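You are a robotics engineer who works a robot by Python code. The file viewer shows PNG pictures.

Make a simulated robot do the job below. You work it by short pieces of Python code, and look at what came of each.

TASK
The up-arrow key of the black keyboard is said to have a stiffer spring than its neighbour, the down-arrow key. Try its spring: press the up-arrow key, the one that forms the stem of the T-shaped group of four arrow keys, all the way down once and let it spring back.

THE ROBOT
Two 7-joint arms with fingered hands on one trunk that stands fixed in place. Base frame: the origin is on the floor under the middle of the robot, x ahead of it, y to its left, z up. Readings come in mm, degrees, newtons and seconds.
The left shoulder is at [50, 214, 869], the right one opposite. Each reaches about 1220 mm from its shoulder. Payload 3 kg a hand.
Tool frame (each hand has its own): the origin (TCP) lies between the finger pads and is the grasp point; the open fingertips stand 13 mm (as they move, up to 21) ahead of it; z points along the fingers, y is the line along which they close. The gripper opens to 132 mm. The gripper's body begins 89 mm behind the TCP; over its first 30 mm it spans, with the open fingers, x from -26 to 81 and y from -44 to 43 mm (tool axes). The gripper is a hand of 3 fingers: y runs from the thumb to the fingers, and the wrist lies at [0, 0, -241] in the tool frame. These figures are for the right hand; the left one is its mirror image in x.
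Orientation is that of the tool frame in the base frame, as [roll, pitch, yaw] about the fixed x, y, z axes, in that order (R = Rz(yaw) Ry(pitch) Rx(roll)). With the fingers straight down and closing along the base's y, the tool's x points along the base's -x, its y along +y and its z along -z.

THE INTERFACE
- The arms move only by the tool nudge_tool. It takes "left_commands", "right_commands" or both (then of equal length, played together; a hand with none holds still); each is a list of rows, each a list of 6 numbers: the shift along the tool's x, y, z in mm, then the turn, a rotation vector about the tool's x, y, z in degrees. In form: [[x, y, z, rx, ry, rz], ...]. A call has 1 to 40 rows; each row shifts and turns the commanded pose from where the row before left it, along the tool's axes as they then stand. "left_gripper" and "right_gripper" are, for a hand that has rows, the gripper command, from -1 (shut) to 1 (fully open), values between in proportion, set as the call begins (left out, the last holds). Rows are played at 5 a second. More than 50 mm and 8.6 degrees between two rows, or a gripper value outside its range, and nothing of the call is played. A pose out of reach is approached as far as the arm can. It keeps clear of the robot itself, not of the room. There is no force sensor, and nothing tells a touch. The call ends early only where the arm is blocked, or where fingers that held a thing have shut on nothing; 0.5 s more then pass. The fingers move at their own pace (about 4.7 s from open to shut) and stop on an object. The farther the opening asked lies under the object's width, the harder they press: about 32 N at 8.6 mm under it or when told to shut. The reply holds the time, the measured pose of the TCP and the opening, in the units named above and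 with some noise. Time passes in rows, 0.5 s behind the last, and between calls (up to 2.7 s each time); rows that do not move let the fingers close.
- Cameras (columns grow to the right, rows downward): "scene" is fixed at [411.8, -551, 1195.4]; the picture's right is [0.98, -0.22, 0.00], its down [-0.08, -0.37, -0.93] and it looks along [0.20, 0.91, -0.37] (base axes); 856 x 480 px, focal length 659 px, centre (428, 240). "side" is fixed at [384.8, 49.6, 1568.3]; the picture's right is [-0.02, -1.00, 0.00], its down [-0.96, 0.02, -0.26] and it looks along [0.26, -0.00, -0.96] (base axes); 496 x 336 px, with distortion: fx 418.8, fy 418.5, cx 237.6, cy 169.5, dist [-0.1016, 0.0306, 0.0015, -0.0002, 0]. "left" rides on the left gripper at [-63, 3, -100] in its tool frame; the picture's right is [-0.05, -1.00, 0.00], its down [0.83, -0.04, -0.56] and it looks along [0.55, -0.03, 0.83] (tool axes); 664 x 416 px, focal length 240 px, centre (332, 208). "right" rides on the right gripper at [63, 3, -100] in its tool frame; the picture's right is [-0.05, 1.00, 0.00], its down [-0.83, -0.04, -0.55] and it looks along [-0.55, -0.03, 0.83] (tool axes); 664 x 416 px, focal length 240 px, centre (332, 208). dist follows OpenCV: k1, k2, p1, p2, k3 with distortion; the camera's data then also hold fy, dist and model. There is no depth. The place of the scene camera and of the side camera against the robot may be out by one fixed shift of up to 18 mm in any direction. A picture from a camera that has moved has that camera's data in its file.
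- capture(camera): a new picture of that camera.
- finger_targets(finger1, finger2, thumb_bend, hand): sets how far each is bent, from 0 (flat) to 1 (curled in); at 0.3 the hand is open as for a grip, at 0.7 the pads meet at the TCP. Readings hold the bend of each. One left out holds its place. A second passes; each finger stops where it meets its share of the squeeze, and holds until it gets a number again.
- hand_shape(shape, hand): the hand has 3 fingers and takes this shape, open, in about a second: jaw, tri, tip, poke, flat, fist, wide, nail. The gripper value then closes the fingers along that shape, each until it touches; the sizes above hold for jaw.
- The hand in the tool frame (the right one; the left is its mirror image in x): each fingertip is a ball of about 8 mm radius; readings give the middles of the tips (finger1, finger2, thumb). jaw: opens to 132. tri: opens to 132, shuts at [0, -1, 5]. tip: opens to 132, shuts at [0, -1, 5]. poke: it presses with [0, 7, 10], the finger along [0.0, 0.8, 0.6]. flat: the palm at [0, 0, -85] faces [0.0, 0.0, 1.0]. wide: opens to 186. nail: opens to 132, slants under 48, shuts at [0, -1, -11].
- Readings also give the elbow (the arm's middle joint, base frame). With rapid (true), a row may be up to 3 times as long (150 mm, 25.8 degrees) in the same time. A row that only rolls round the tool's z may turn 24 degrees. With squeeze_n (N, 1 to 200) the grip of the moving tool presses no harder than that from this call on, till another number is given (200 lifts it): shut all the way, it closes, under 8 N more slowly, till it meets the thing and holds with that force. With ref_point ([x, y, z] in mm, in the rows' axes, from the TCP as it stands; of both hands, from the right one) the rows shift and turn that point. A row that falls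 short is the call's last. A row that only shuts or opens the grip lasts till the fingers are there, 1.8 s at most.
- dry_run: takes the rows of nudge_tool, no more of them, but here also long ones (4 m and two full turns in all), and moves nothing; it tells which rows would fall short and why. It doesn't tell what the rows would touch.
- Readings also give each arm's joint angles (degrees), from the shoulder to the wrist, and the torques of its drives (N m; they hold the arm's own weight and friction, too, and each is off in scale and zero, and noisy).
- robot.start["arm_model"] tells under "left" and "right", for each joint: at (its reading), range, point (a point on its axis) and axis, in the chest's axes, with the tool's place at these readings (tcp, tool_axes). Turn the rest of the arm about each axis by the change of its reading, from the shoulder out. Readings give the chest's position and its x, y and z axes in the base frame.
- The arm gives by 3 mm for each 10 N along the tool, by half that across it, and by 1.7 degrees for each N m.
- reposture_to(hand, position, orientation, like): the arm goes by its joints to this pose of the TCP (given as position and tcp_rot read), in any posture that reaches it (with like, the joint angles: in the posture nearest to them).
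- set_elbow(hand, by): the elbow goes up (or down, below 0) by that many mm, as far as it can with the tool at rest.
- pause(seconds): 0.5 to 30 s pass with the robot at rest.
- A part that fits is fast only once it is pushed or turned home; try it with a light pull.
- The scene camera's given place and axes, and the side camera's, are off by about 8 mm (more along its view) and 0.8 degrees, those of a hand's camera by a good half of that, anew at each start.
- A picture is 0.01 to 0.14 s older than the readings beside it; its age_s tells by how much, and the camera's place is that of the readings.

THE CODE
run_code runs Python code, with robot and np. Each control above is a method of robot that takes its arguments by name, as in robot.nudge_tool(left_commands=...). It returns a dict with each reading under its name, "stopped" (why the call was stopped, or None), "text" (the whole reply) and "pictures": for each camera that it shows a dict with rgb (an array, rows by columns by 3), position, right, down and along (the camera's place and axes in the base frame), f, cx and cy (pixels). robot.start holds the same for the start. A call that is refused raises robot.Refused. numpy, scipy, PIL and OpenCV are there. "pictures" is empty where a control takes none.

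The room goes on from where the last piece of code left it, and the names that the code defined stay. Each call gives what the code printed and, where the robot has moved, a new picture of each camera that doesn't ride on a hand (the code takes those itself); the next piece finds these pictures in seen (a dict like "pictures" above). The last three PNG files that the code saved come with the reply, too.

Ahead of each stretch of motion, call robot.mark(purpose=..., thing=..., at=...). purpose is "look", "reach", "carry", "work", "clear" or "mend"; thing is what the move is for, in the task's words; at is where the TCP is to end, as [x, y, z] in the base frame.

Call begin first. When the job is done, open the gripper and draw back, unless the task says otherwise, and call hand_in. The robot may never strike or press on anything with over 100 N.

Request:
begin()

```text
The code runs in /workdir/runs/start0.
time_s: 0.0
left_position: [715.2, 282.6, 962.5]
left_tcp_rot: [180.0, 0.0, -177.8]
left_gripper_width: 131.7
left_shape: jaw
left_bend: [0.3, 0.3, 0.3]
left_fingertips: [[-12.5, 74.3, 5.5], [12.0, 74.2, 5.4], [0.1, -75.3, 4.5]]
left_joint angles: [6.1, 15.1, -0.1, 12.6, 0.2, 28.1, 86.2]
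left_joint torques: [0.57, -19.75, -1.3, -4.29, -0.17, 0.07, 0.03]
left_elbow: [476.2, 258.1, 1326.7]
right_position: [605.6, -174.7, 999.3]
right_tcp_rot: [-179.9, 0.0, -177.8]
right_gripper_width: 131.9
right_shape: jaw
right_bend: [0.3, 0.3, 0.3]
right_fingertips: [[11.9, 73.9, 5.7], [-12.4, 74.1, 5.0], [0.4, -75.7, 3.7]]
right_joint angles: [-16.5, 8.2, 10.5, 19.4, -19.6, 25.6, -80.1]
right_joint torques: [0.79, -19.05, -1.51, -6.33, -0.12, 0.24, 0.07]
right_elbow: [381.1, -220.9, 1390.7]
chest position: [0.3, 1.0, 953.1]
chest axes: [[1.0, 0.0, 0.0], [0.0, 1.0, 0.0], [0.0, 0.0, 1.0]]
at 0 s; pictures: scene, side
```

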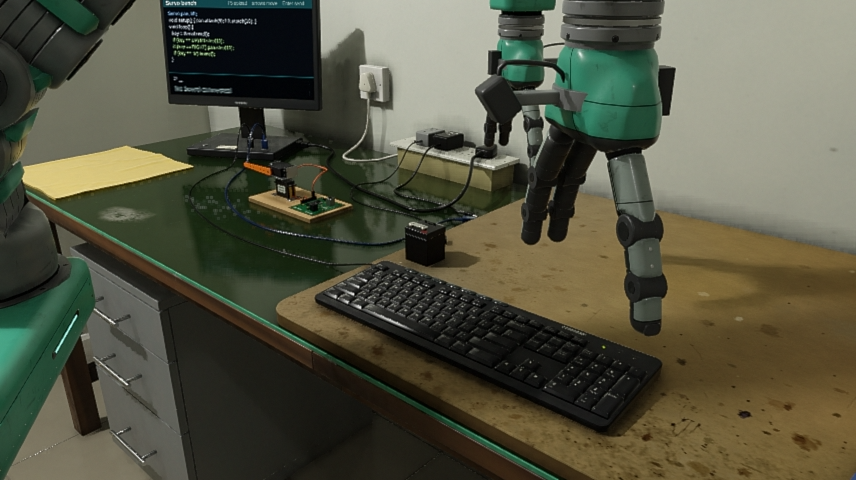

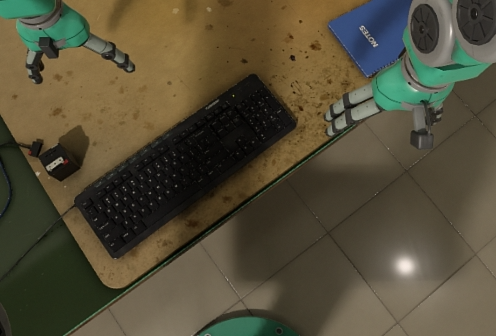

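```python
from PIL import Image
import cv2, json
print(robot.start.keys())
P={}
for c in ['scene','side','left','right']:
    r=robot.capture(camera=c)
    P[c]=r['pictures'][c]
    print(c,{k:v for k,v in P[c].items() if k!='rgb'})
def crop(p,box,s,name,gam=1.0):
    im=p['rgb'] if isinstance(p,dict) else p
    x0,y0,x1,y1=box
    a=im[y0:y1,x0:x1].astype(np.float32)/255
    a=(a**gam*255).astype(np.uint8)
    a=cv2.resize(a,None,fx=s,fy=s,interpolation=cv2.INTER_CUBIC)
    Image.fromarray(a).save(name)
crop(P['scene'],(440,290,680,440),5,'a.png',0.6)
crop(P['side'],(170,60,310,190),8,'b.png',0.6)
crop(P['right'],(0,0,664,416),2,'c.png',0.7)
print(robot.start['arm_model'])
```

```text
dict_keys(['stopped', 'text', 'time_s', 'left_position', 'left_tcp_rot', 'left_gripper_width', 'left_shape', 'left_bend', 'left_fingertips', 'left_joint angles', 'left_joint torques', 'left_elbow', 'right_position', 'right_tcp_rot', 'right_gripper_width', 'right_shape', 'right_bend', 'right_fingertips', 'right_joint angles', 'right_joint torques', 'right_elbow', 'chest position', 'chest axes', 'pictures', 'arm_model'])
scene {'position': array([ 411.8, -551. , 1195.4]), 'right': array([ 0.9763, -0.2165,  0.    ]), 'down': array([-0.0811, -0.3658, -0.9271]), 'along': array([ 0.2007,  0.9052, -0.3747]), 'f': 659.4, 'cx': 428.0, 'cy': 240.0, 'age_s': 0.046}
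side {'position': array([ 384.8,   49.6, 1568.3]), 'right': array([-0.0164, -0.9999,  0.    ]), 'down': array([-0.9648,  0.0158, -0.2626]), 'along': array([ 0.2626, -0.0043, -0.9649]), 'f': 418.8, 'cx': 237.6, 'cy': 169.5, 'fy': 418.5, 'dist': array([-0.1016,  0.0306,  0.0015, -0.0002,  0.    ]), 'model': 'radial', 'age_s': 0.02}
left {'position': array([ 777.8,  288.8, 1062.5]), 'right': array([ 9.050e-02, -9.959e-01, -6.000e-04]), 'down': array([-0.8279, -0.0756,  0.5557]), 'along': array([-0.5534, -0.0498, -0.8314]), 'f': 240.0, 'cx': 332.0, 'cy': 208.0, 'age_s': 0.03}
right {'position': array([ 544.1, -173.8, 1100.6]), 'right': array([1.520e-02, 9.999e-01, 2.000e-04]), 'down': array([ 0.8318, -0.0127,  0.5549]), 'along': array([ 0.5548, -0.0082, -0.8319]), 'f': 240.0, 'cx': 332.0, 'cy': 208.0, 'age_s': 0.022}
{'left': {'at': [6.1, 15.07, -0.11, 12.64, 0.16, 28.08, 86.22], 'range': [[-141.0, 141.0], [-24.0, 37.0], [-36.0, 36.0], [-17.0, 37.0], [-164.0, 164.0], [-39.0, 39.0], [-172.0, 172.0]], 'point': [[50.0, 213.7, -85.0], [107.4, 219.9, 138.7], [214.4, 231.2, 245.4], [477.5, 258.2, 373.4], [552.5, 266.0, 365.8], [715.3, 282.9, 250.1], [715.2, 282.9, 190.1]], 'axis': [[0.0, 0.0, 1.0], [-0.3187, 2.983, 0.0], [-1.401, -0.1497, 1.4195], [-0.4137, 3.9785, 0.0113], [-0.9895, -0.1032, 0.1007], [-0.3111, 2.9838, 0.0], [0.0006, 0.0001, 1.0]], 'slides': [False, False, False, False, False, False, False], 'tcp': [715.1, 282.9, 8.8], 'tool_axes': [[-0.9993, -0.038, 0.0006], [-0.038, 0.9993, 0.0], [-0.0006, -0.0001, -1.0]]}, 'right': {'at': [-16.54, 8.22, 10.55, 19.45, -19.63, 25.61, -80.12], 'range': [[-141.0, 141.0], [-24.0, 37.0], [-36.0, 36.0], [-17.0, 37.0], [-164.0, 164.0], [-39.0, 39.0], [-172.0, 172.0]], 'point': [[50.0, -213.8, -85.0], [80.9, -204.6, 147.6], [144.9, -200.0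, 284.2], [381.5, -222.1, 435.5], [453.6, -206.7, 418.2], [605.6, -174.2, 287.4], [605.6, -174.2, 227.4]], 'axis': [[0.0, 0.0, -1.0], [-0.8542, 2.8758, 0.0], [1.7425, 0.5176, -0.8341], [-0.4871, 3.7484, 1.3086], [0.9521, 0.2034, -0.2283], [-0.6268, 2.9338, 0.0002], [-0.0003, 0.0, -1.0]], 'slides': [False, False, False, False, False, False, False], 'tcp': [605.6, -174.2, 46.1], 'tool_axes': [[-0.9993, -0.0381, 0.0003], [-0.0381, 0.9993, 0.0], [-0.0003, 0.0, -1.0]]}}
at 0 s; pictures: a.png, b.png, c.png
```

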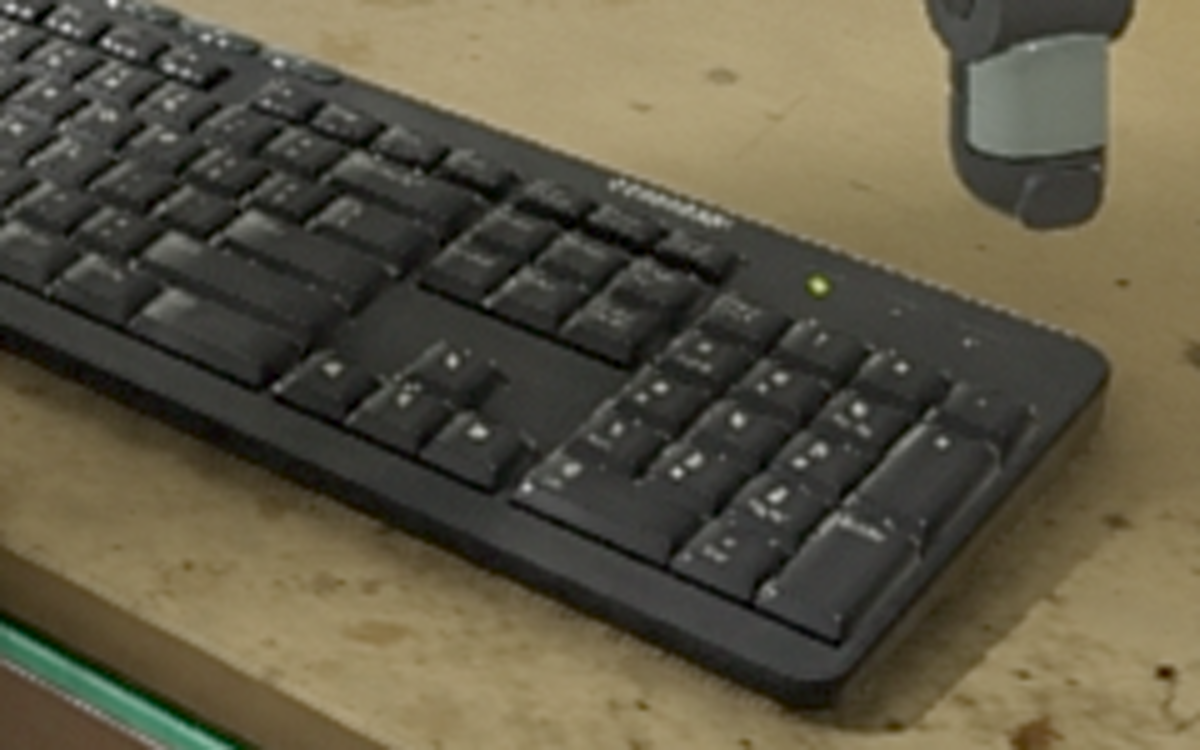

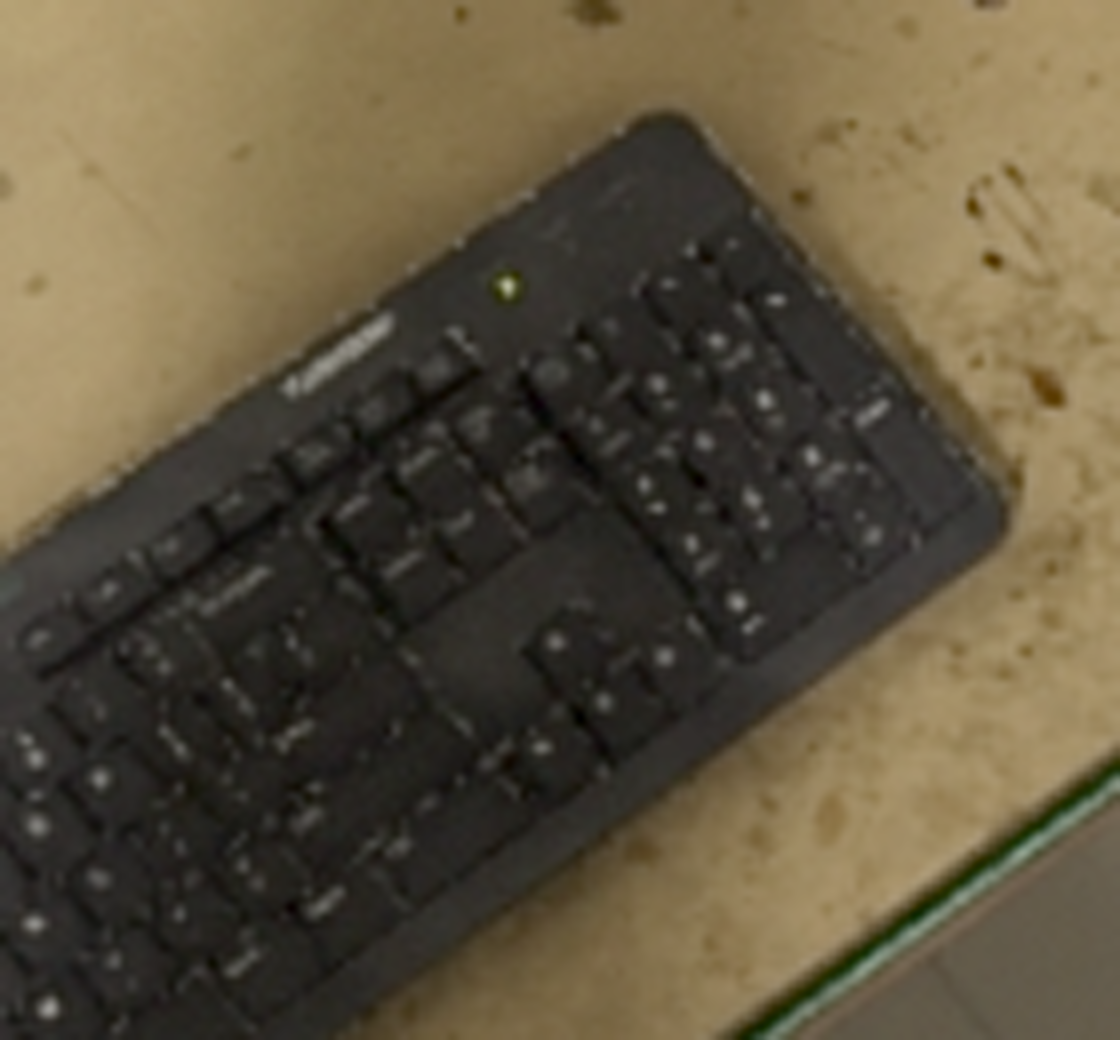

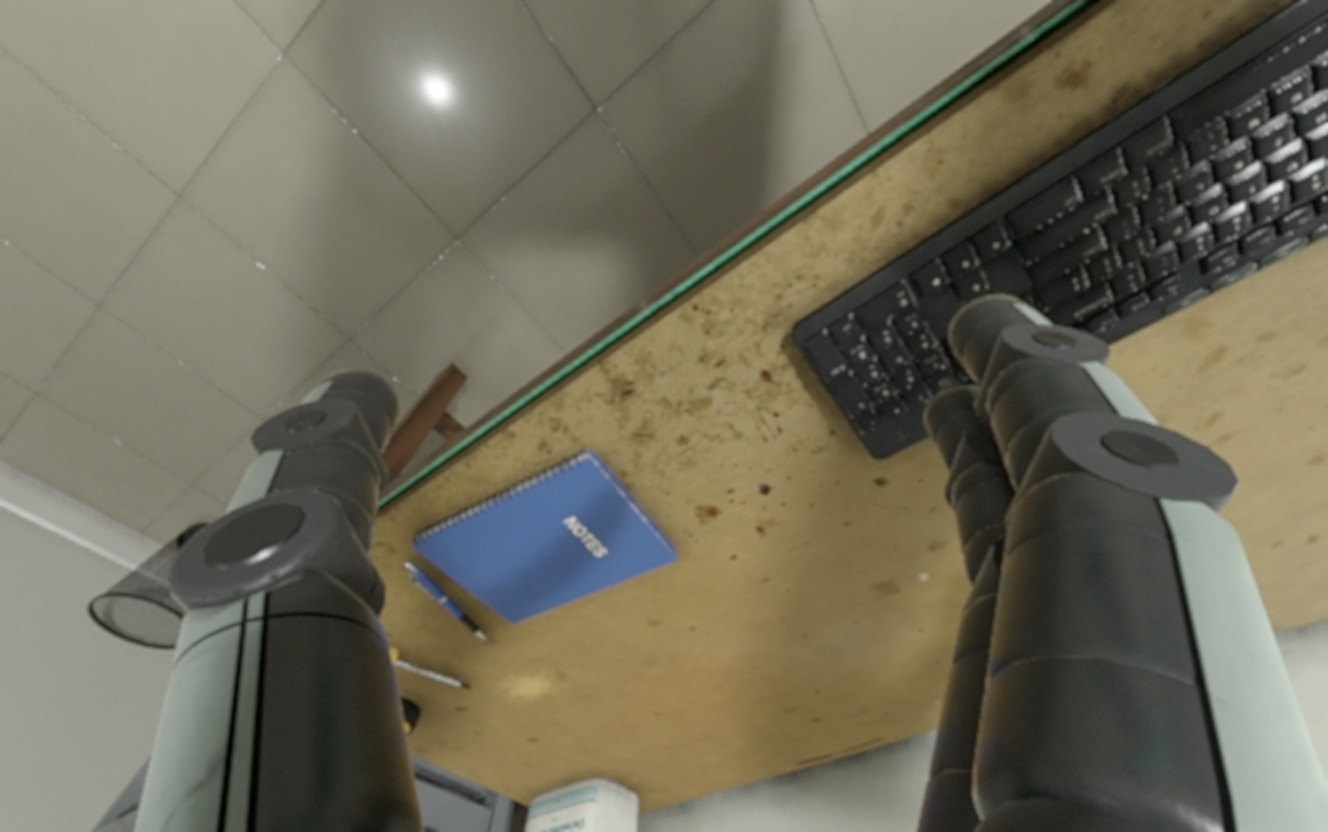

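```python
def ray(p,uv):
    u,v=uv
    x=(u-p['cx'])/p['f']; y=(v-p['cy'])/p.get('fy',p['f'])
    if 'dist' in p:
        K=np.array([[p['f'],0,p['cx']],[0,p['fy'],p['cy']],[0,0,1]])
        x,y=cv2.undistortPoints(np.array([[[u,v]]],float),K,np.array(p['dist']))[0,0]
    d=x*p['right']+y*p['down']+p['along']
    return np.array(p['position']),d/np.linalg.norm(d)
def proj(p,X):
    d=np.array(X,float)-p['position']
    x=d@p['right']/(d@p['along']); y=d@p['down']/(d@p['along'])
    if 'dist' in p:
        k1,k2,p1,p2,k3=p['dist']; r2=x*x+y*y
        s=1+k1*r2+k2*r2*r2+k3*r2**3
        x,y=x*s+2*p1*x*y+p2*(r2+2*x*x), y*s+p1*(r2+2*y*y)+2*p2*x*y
    return np.array([p['cx']+p['f']*x,p['cy']+p.get('fy',p['f'])*y]).T
def tri(obs):
    A=np.zeros((3,3));b=np.zeros(3)
    for p,uv in obs:
        o,d=ray(p,uv);M=np.eye(3)-np.outer(d,d);A+=M;b+=M@o
    X=np.linalg.solve(A,b)
    return X,[np.round(proj(p,X)-uv,1) for p,uv in obs]
S=lambda x,y:(440+x/5,290+y/5)
D=lambda x,y:(170+x/8,60+y/8)
for n,a,b in [('up',(453,360),(555,641)),('down',(405,398),(603,701)),('left',(333,369),(541,747)),('right',(478,432),(665,656)),('led',(819,286),(507,286)),('0',(570,469),(738,602)),('+',(941,442),(775,299))]:
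    print(n,tri([(P['scene'],S(*a)),(P['side'],D(*b))]))
def avg(c,n=8):
    ps=[robot.capture(camera=c)['pictures'][c] for i in range(n)]
    p=dict(ps[0]); p['rgb']=np.mean([q['rgb'].astype(np.float32) for q in ps],0)
    for k in ['position','right','down','along']: p[k]=np.mean([q[k] for q in ps],0)
    return p
A0={c:avg(c) for c in ['scene','side','left','right']}
crop(A0['left'],(0,0,664,416),2,'a.png',0.7)
crop(A0['right'],(380,80,560,240),6,'b.png',0.7)
crop(A0['scene'],(150,0,350,130),5,'c.png',0.8)
```

```text
up (array([658.11468121,  41.26905883, 792.42161277]), [array([-2.1,  0.6]), array([ 0.2, -1.2])])
down (array([642.6397132 ,  29.84280277, 791.94901675]), [array([-2.2,  0.6]), array([ 0.2, -1.3])])
left (array([631.30361439,  45.1817332 , 791.37223885]), [array([-2.1,  0.6]), array([ 0.2, -1.3])])
right (array([653.88556163,  14.40574512, 791.65075417]), [array([-2. ,  0.6]), array([ 0.2, -1.2])])
led (array([752.57166747,  51.76316576, 793.03272391]), [array([-1.5,  0.5]), array([ 0.2, -0.9])])
0 (array([667.38651802,  -3.93185844, 792.40839359]), [array([-2.1,  0.6]), array([ 0.2, -1.2])])
+ (array([746.86640372, -15.78988166, 795.45326366]), [array([-1.6,  0.5]), array([ 0.2, -0.9])])
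at 0 s; pictures: a.png, b.png, c.png
```

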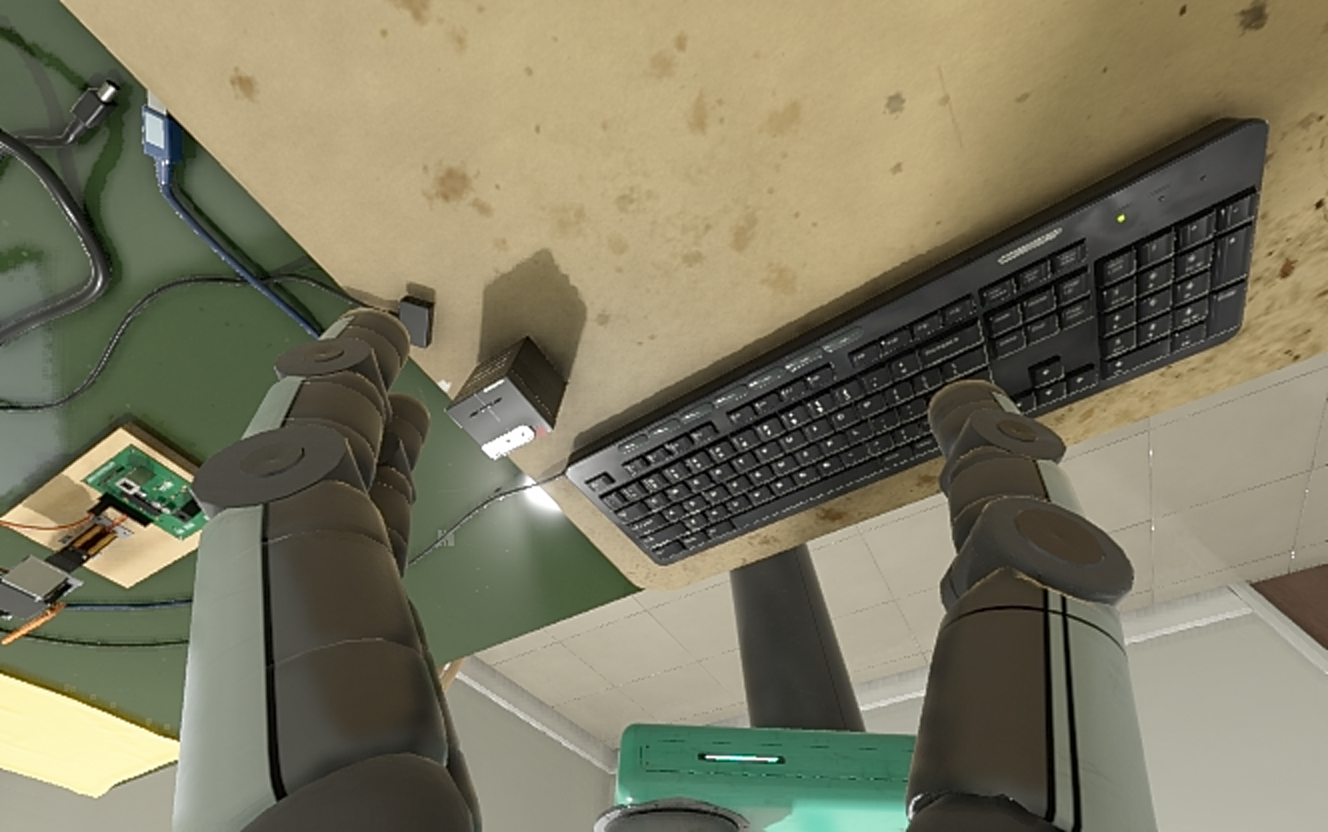

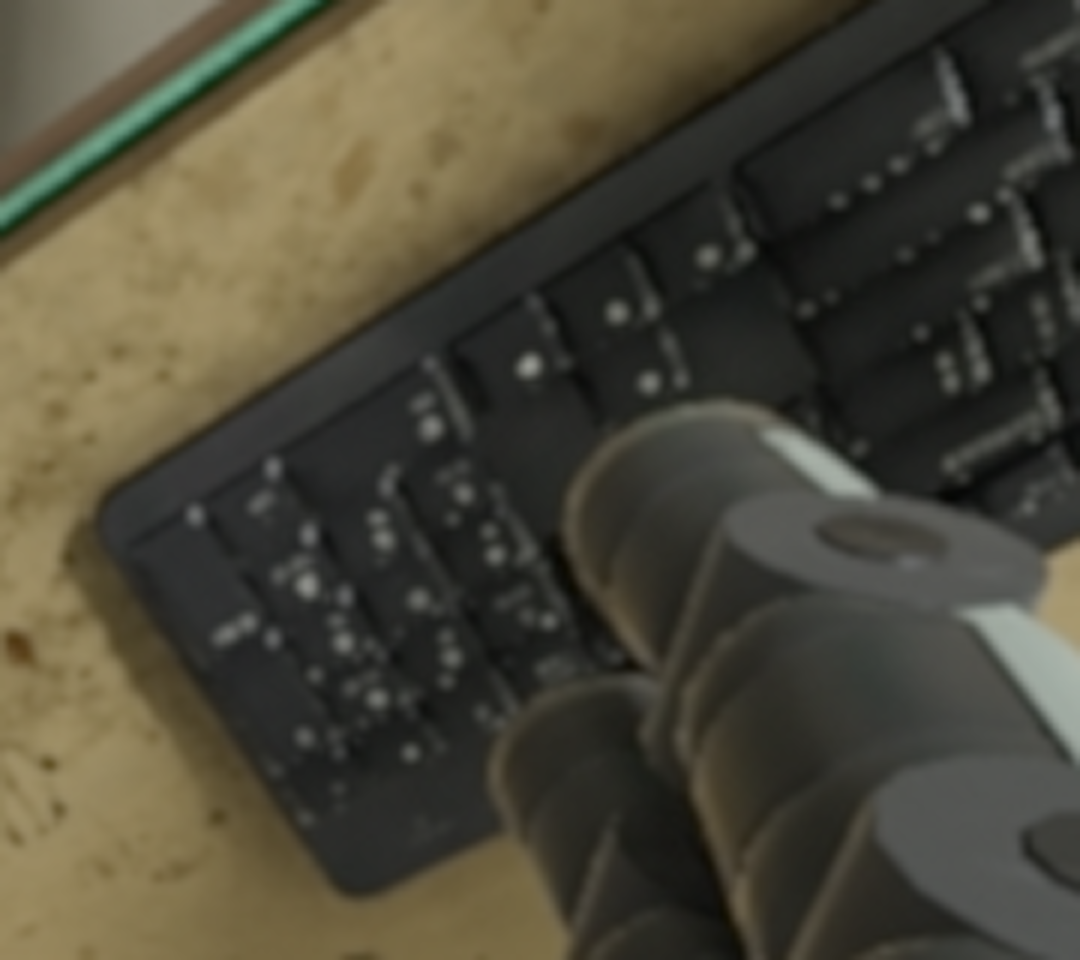

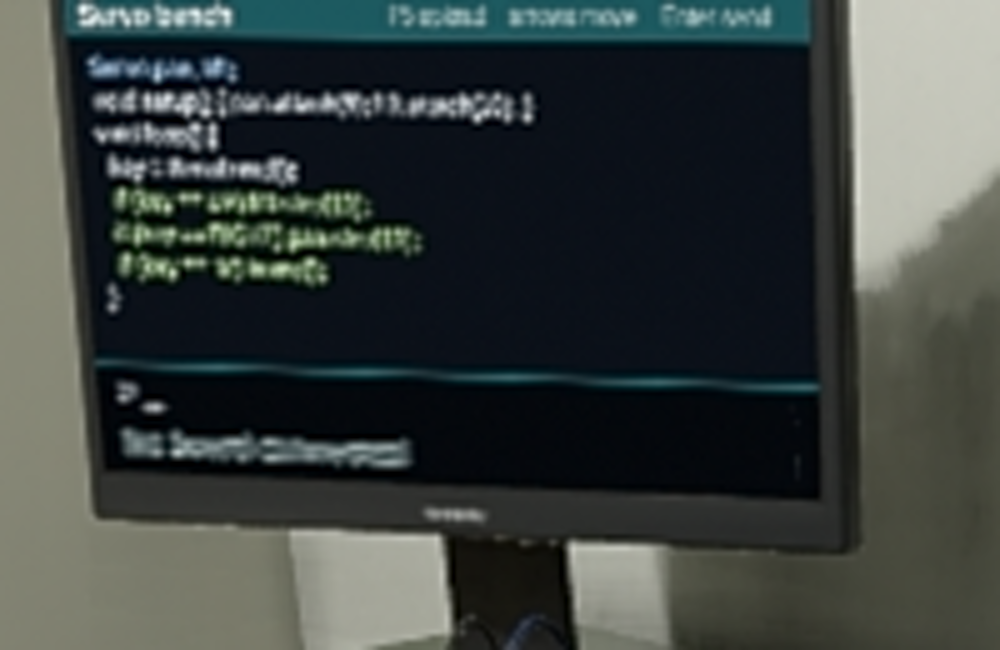

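```python
crop(A0['left'],(480,80,640,220),7,'a.png',0.7)
Rr=lambda x,y:(380+x/6,80+y/6)
print(tri([(A0['right'],Rr(649,383)),(A0['left'],(1046/2,371/2))]))
print(tri([(A0['right'],Rr(649,383)),(A0['left'],(1046/2,371/2)),(P['scene'],S(453,360)),(P['side'],D(555,641))]))
crop(A0['scene'],(480,330,570,400),12,'b.png',0.55)
crop(A0['scene'],(470,80,700,350),4,'c.png',0.7)
```

```text
(array([652.93301487,  31.02882109, 789.5853013 ]), [array([-0.1,  0.2]), array([-0.2,  0.1])])
(array([655.61063331,  36.40362134, 792.89625552]), [array([4.6, 2.9]), array([-1.4, -0.8]), array([-2.7,  2.9]), array([ 2.7, -0.2])])
at 0 s; pictures: a.png, b.png, c.png
```

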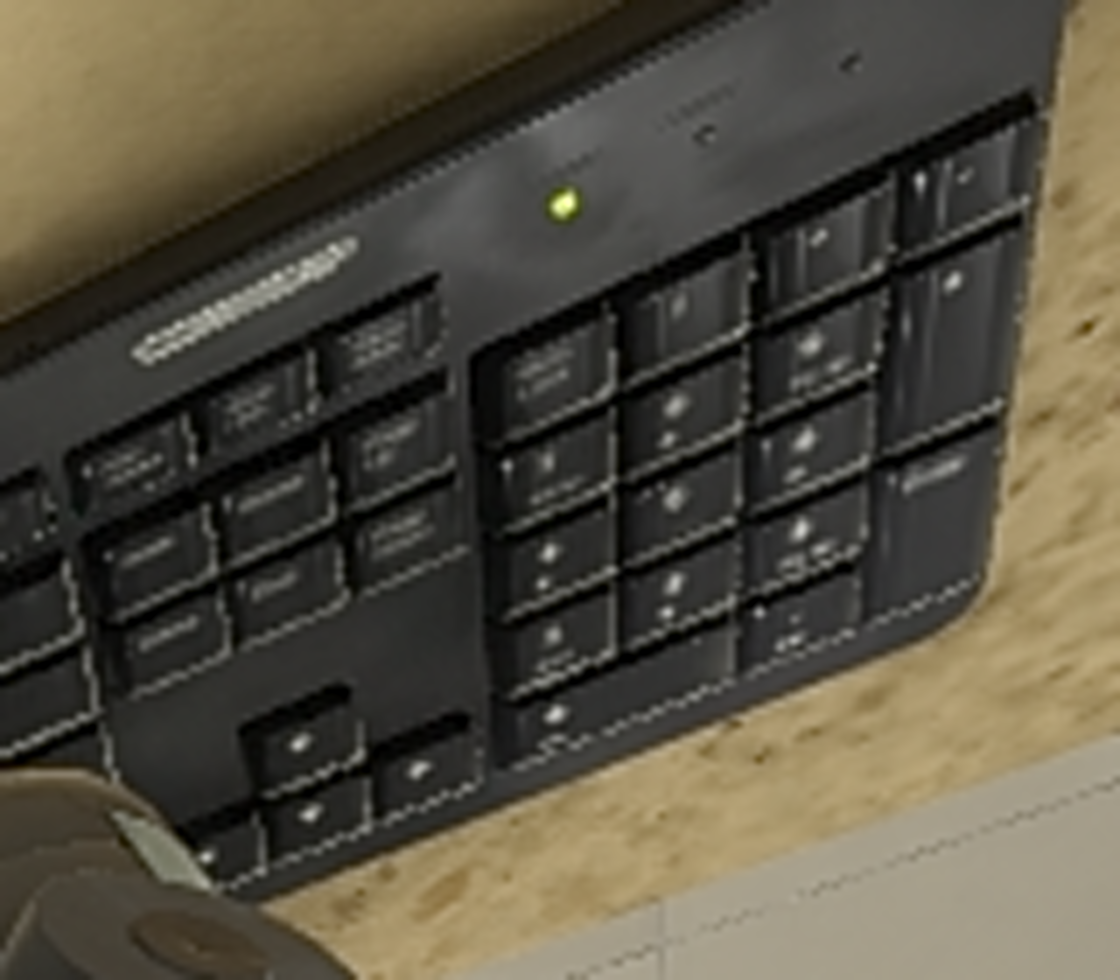

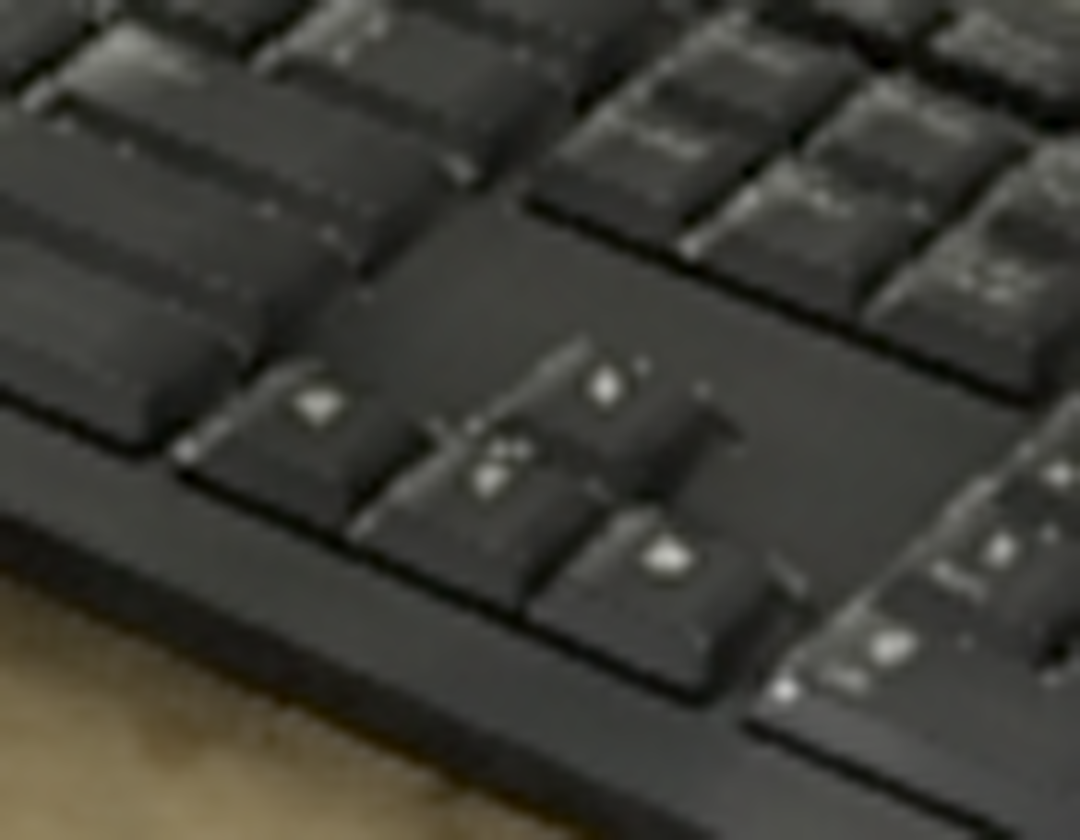

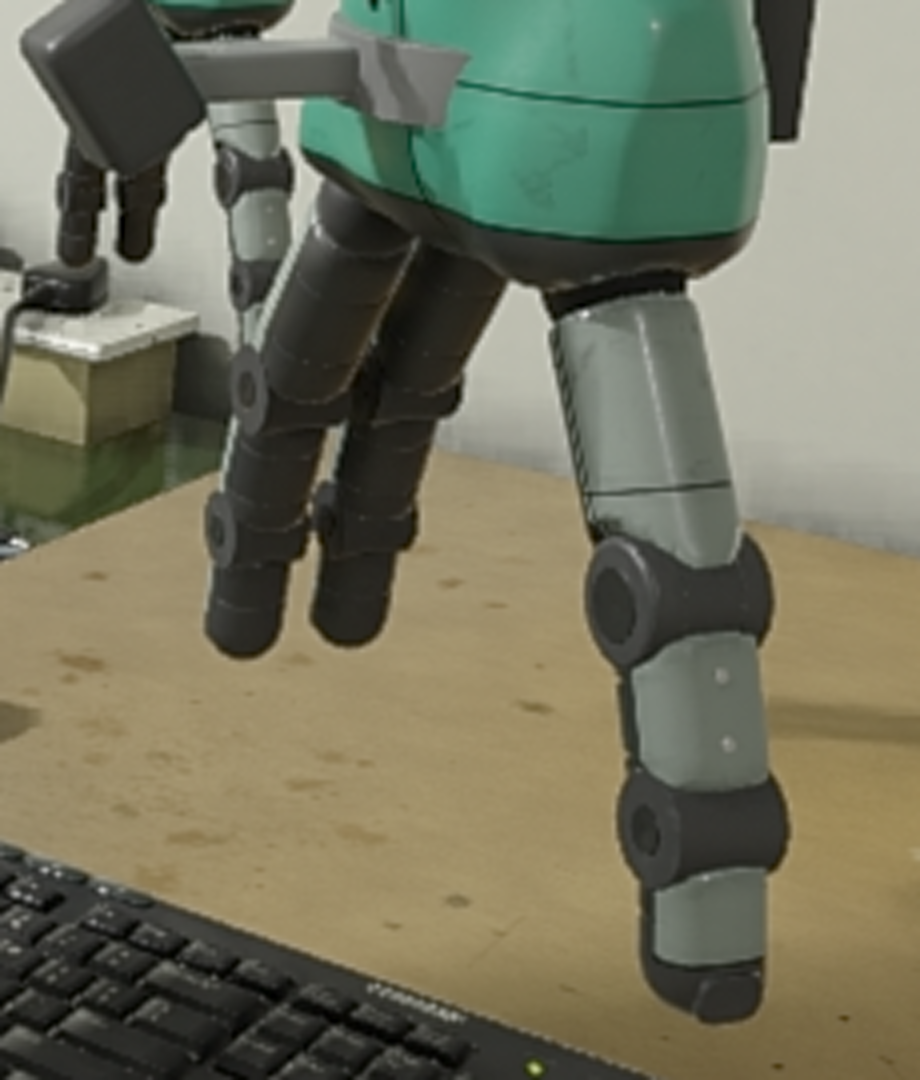

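```python
from scipy.spatial.transform import Rotation as Rot, Slerp
def RM(rpy): return Rot.from_euler('xyz',rpy,degrees=True).as_matrix()
def rows_from(poses,p0,R0):
    rows=[];p=np.array(p0,float);R=R0
    for q,Q in poses:
        rows.append([*(R.T@(q-p)),*Rot.from_matrix(R.T@Q).as_rotvec(degrees=True)])
        p,R=q,Q
    return [[float(v) for v in r] for r in rows]
p0=np.array(robot.start['left_position']);R0=RM(robot.start['left_tcp_rot'])
for az in [126,140,150]:
    R1=RM([180,0,az+90]); p1=np.array([652,30,790+13+45.])
    print(R1.round(2))
    print(robot.dry_run(left_commands=rows_from([(p1,R1),(p1-[0,0,52],R1)],p0,R0))['text'])
```

```text
[[-0.81 -0.59 -0.  ]
 [-0.59  0.81  0.  ]
 [-0.    0.   -1.  ]]
every row is in reach
left fingertips at the last pose, as now bent (base frame): [[618.0, 97.0, 791.0], [598.0, 83.0, 791.0], [696.0, -30.0, 792.0]]
[[-0.64 -0.77 -0.  ]
 [-0.77  0.64  0.  ]
 [-0.    0.   -1.  ]]
every row is in reach
left fingertips at the last pose, as now bent (base frame): [[603.0, 87.0, 791.0], [587.0, 69.0, 791.0], [709.0, -18.0, 792.0]]
[[-0.5  -0.87 -0.  ]
 [-0.87  0.5   0.  ]
 [ 0.    0.   -1.  ]]
every row is in reach
left fingertips at the last pose, as now bent (base frame): [[594.0, 78.0, 791.0], [582.0, 57.0, 791.0], [717.0, -7.0, 792.0]]
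at 0 s; pictures: scene, side
```

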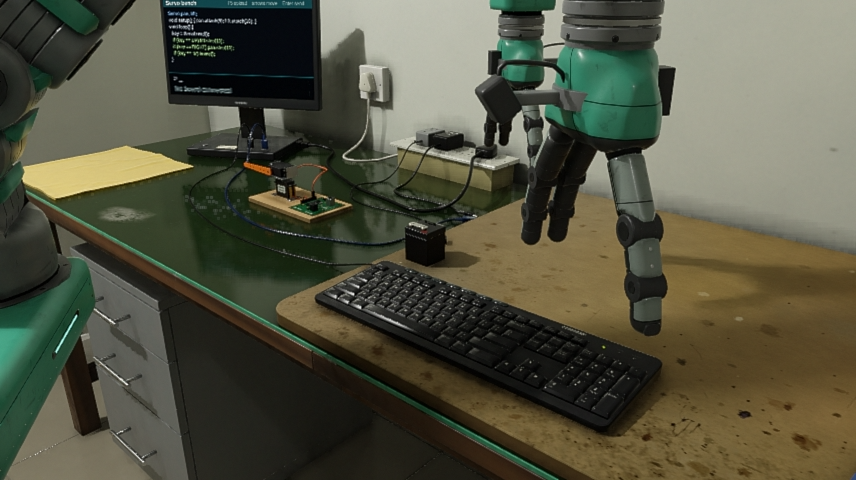

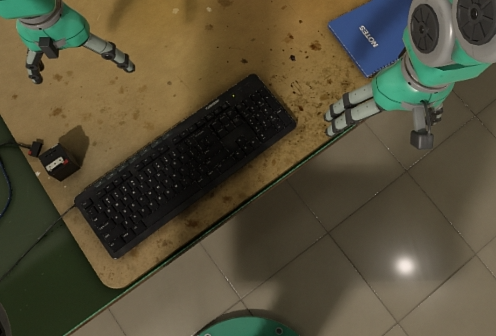

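```python
robot.mark(purpose="reach",thing="up-arrow key of the black keyboard",at=[652,30,845])
r=robot.hand_shape(shape='poke',hand='left')
print(r['text'])
A1={c:avg(c) for c in ['scene','side','left','right']}
crop(A1['left'],(0,0,664,416),2,'a.png',0.7)
crop(A1['side'],(0,0,160,120),6,'b.png',0.7)
crop(A1['scene'],(460,50,580,190),6,'c.png',0.7)
```

```text
time_s: 1.6
left_position: [715.2, 282.7, 962.5]
left_tcp_rot: [180.0, 0.0, -177.8]
left_gripper_width: 0.0
left_shape: poke
left_bend: [0.73, 0.73, 1.0]
left_fingertips: [[-11.9, 14.3, -18.3], [11.7, 13.9, -18.2], [-0.3, 25.6, -13.6]]
left_joint angles: [6.1, 15.1, -0.1, 12.6, 0.2, 28.1, 86.2]
left_joint torques: [0.2, -19.78, -1.25, -4.2, -0.31, 0.07, 0.02]
left_elbow: [476.2, 258.1, 1326.7]
right_position: [605.5, -174.7, 999.3]
right_tcp_rot: [-179.9, 0.0, -177.8]
right_gripper_width: 131.9
right_shape: jaw
right_bend: [0.3, 0.3, 0.3]
right_fingertips: [[11.9, 73.9, 5.7], [-12.4, 74.1, 5.0], [0.4, -75.7, 3.7]]
right_joint angles: [-16.5, 8.2, 10.5, 19.4, -19.6, 25.6, -80.1]
right_joint torques: [0.58, -18.94, -2.14, -5.64, -0.13, 0.24, 0.12]
right_elbow: [381.1, -220.9, 1390.7]
chest position: [0.3, 1.0, 953.1]
chest axes: [[1.0, 0.0, 0.0], [0.0, 1.0, 0.0], [0.0, 0.0, 1.0]]
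at 2 s; pictures: scene, side, a.png, b.png, c.png
```

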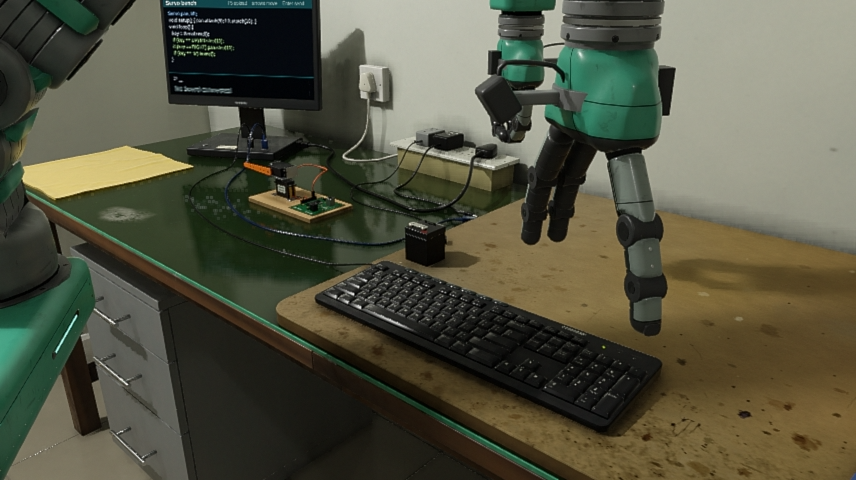

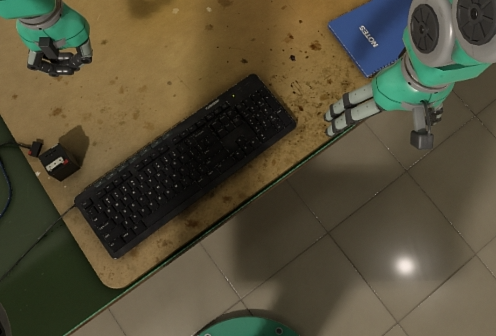

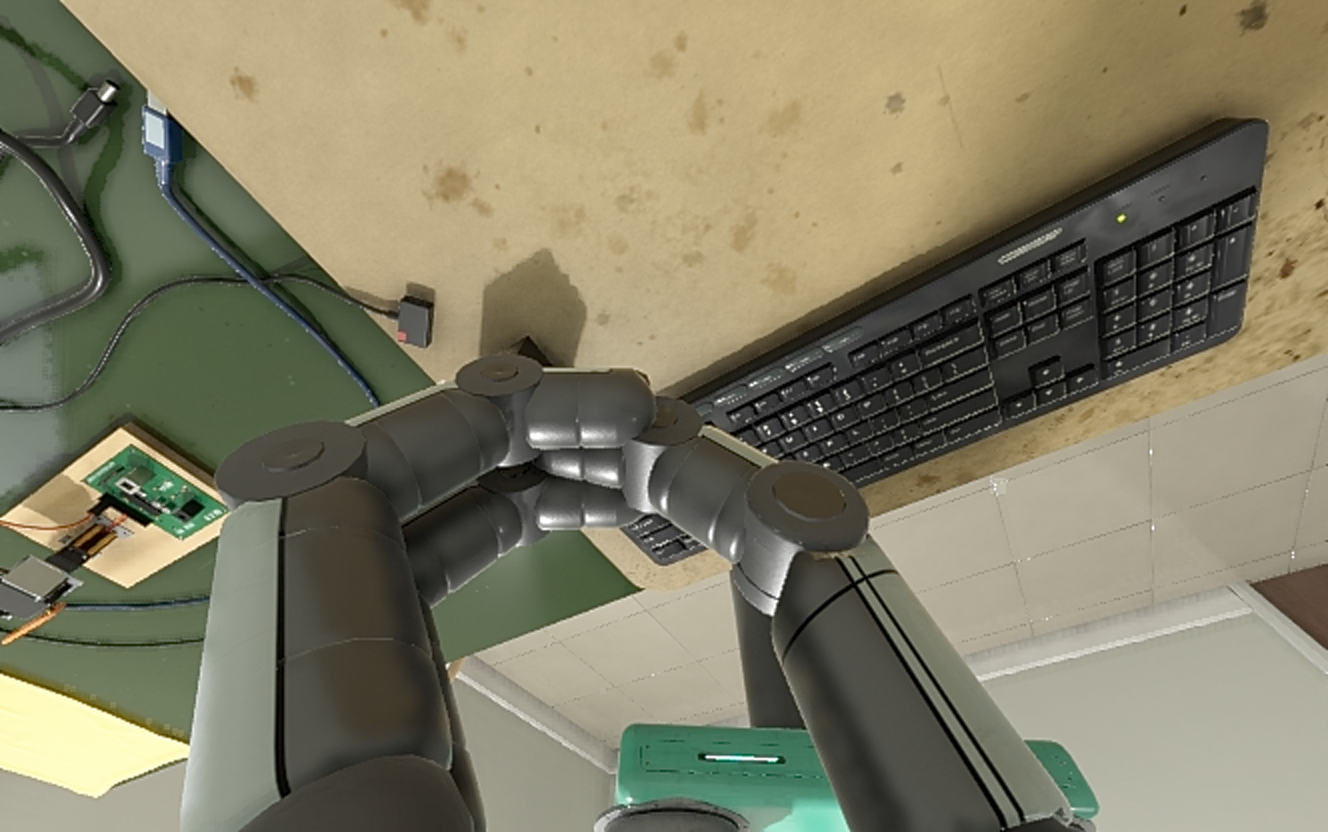

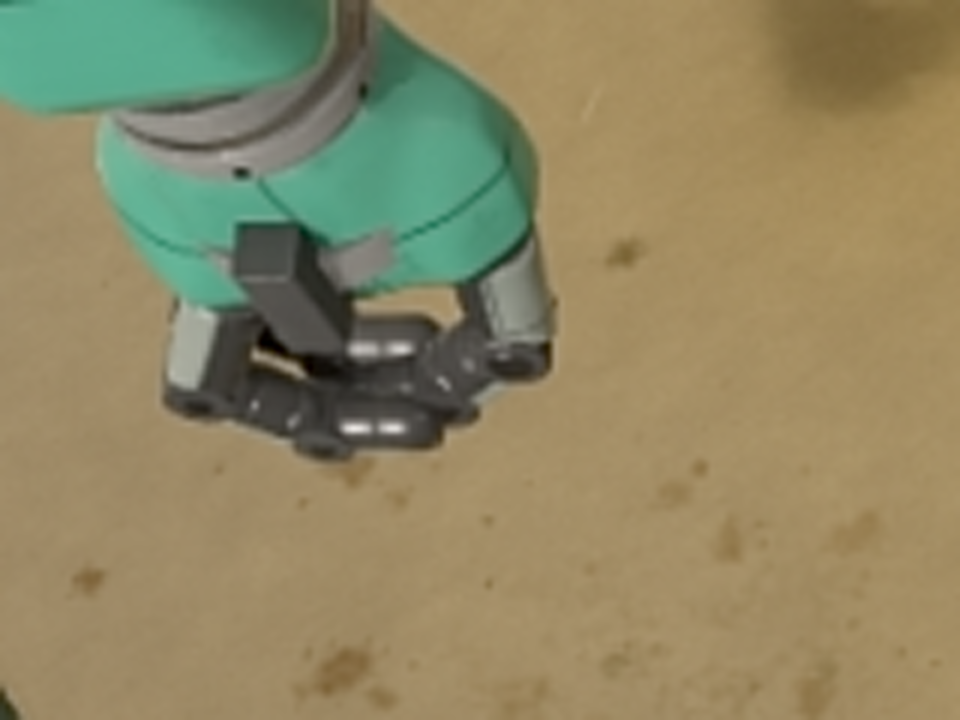

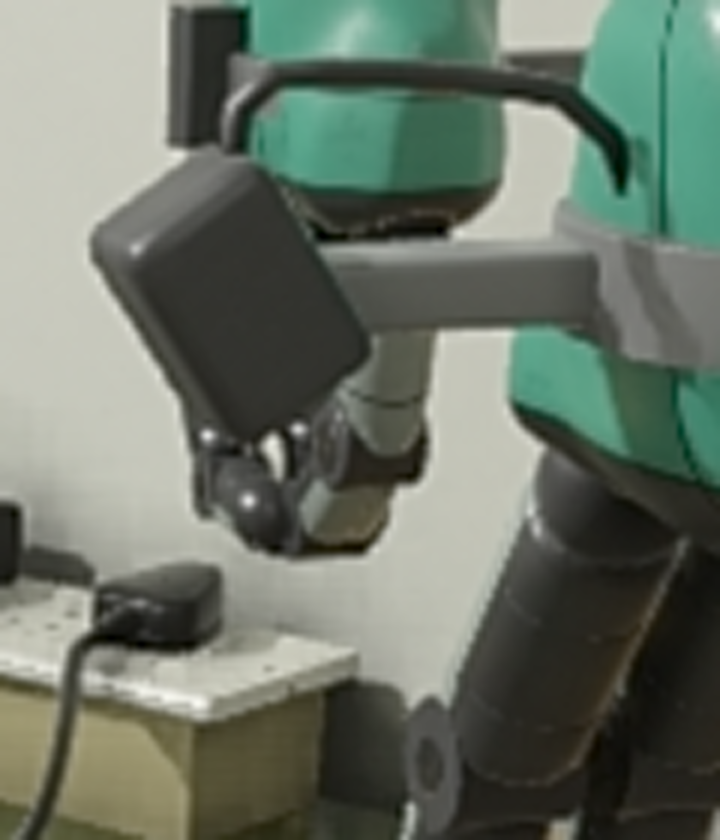

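```python
r=robot.capture(camera='left')
print(r['text'])
crop(r['pictures']['left'],(0,0,664,416),2,'a.png',0.7)
```

```text
taken
at 2 s; pictures: a.png
```

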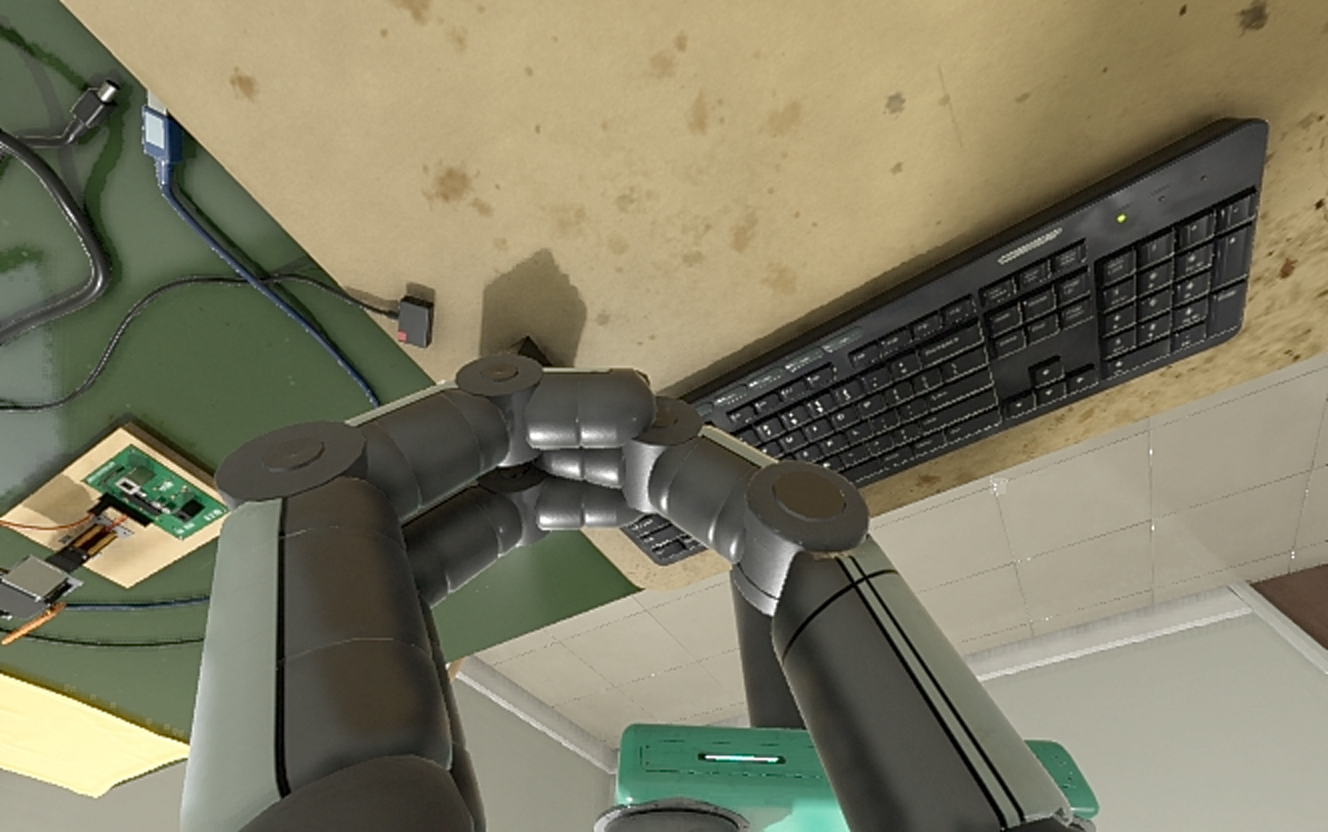

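```python
r=robot.finger_targets(thumb_bend=0.6,hand='left')
print(r['text'])
A1={c:avg(c,4) for c in ['scene','side','left','right']}
crop(A1['left'],(0,0,664,416),2,'a.png',0.7)
crop(A1['side'],(0,0,160,120),6,'b.png',0.7)
crop(A1['scene'],(460,50,580,190),6,'c.png',0.7)
```

```text
time_s: 2.9
left_position: [715.2, 282.7, 962.5]
left_tcp_rot: [180.0, 0.0, -177.8]
left_gripper_width: 0.0
left_shape: fingers
left_bend: [0.76, 0.76, 0.94]
left_fingertips: [[-11.9, 12.5, -22.9], [12.8, 11.8, -23.5], [-0.9, 20.8, -22.8]]
left_joint angles: [6.1, 15.1, -0.1, 12.6, 0.2, 28.1, 86.2]
left_joint torques: [0.54, -20.05, -1.22, -4.21, -0.2, -0.03, 0.0]
left_elbow: [476.2, 258.1, 1326.7]
right_position: [605.5, -174.7, 999.4]
right_tcp_rot: [-179.9, 0.0, -177.8]
right_gripper_width: 131.9
right_shape: jaw
right_bend: [0.3, 0.3, 0.3]
right_fingertips: [[11.9, 73.9, 5.7], [-12.4, 74.1, 5.0], [0.4, -75.7, 3.7]]
right_joint angles: [-16.5, 8.2, 10.5, 19.4, -19.6, 25.6, -80.1]
right_joint torques: [0.4, -17.41, -1.93, -5.59, -0.11, 0.29, 0.08]
right_elbow: [381.1, -220.9, 1390.7]
chest position: [0.3, 1.0, 953.1]
chest axes: [[1.0, 0.0, 0.0], [0.0, 1.0, 0.0], [0.0, 0.0, 1.0]]
at 3 s; pictures: scene, side, a.png, b.png, c.png
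```

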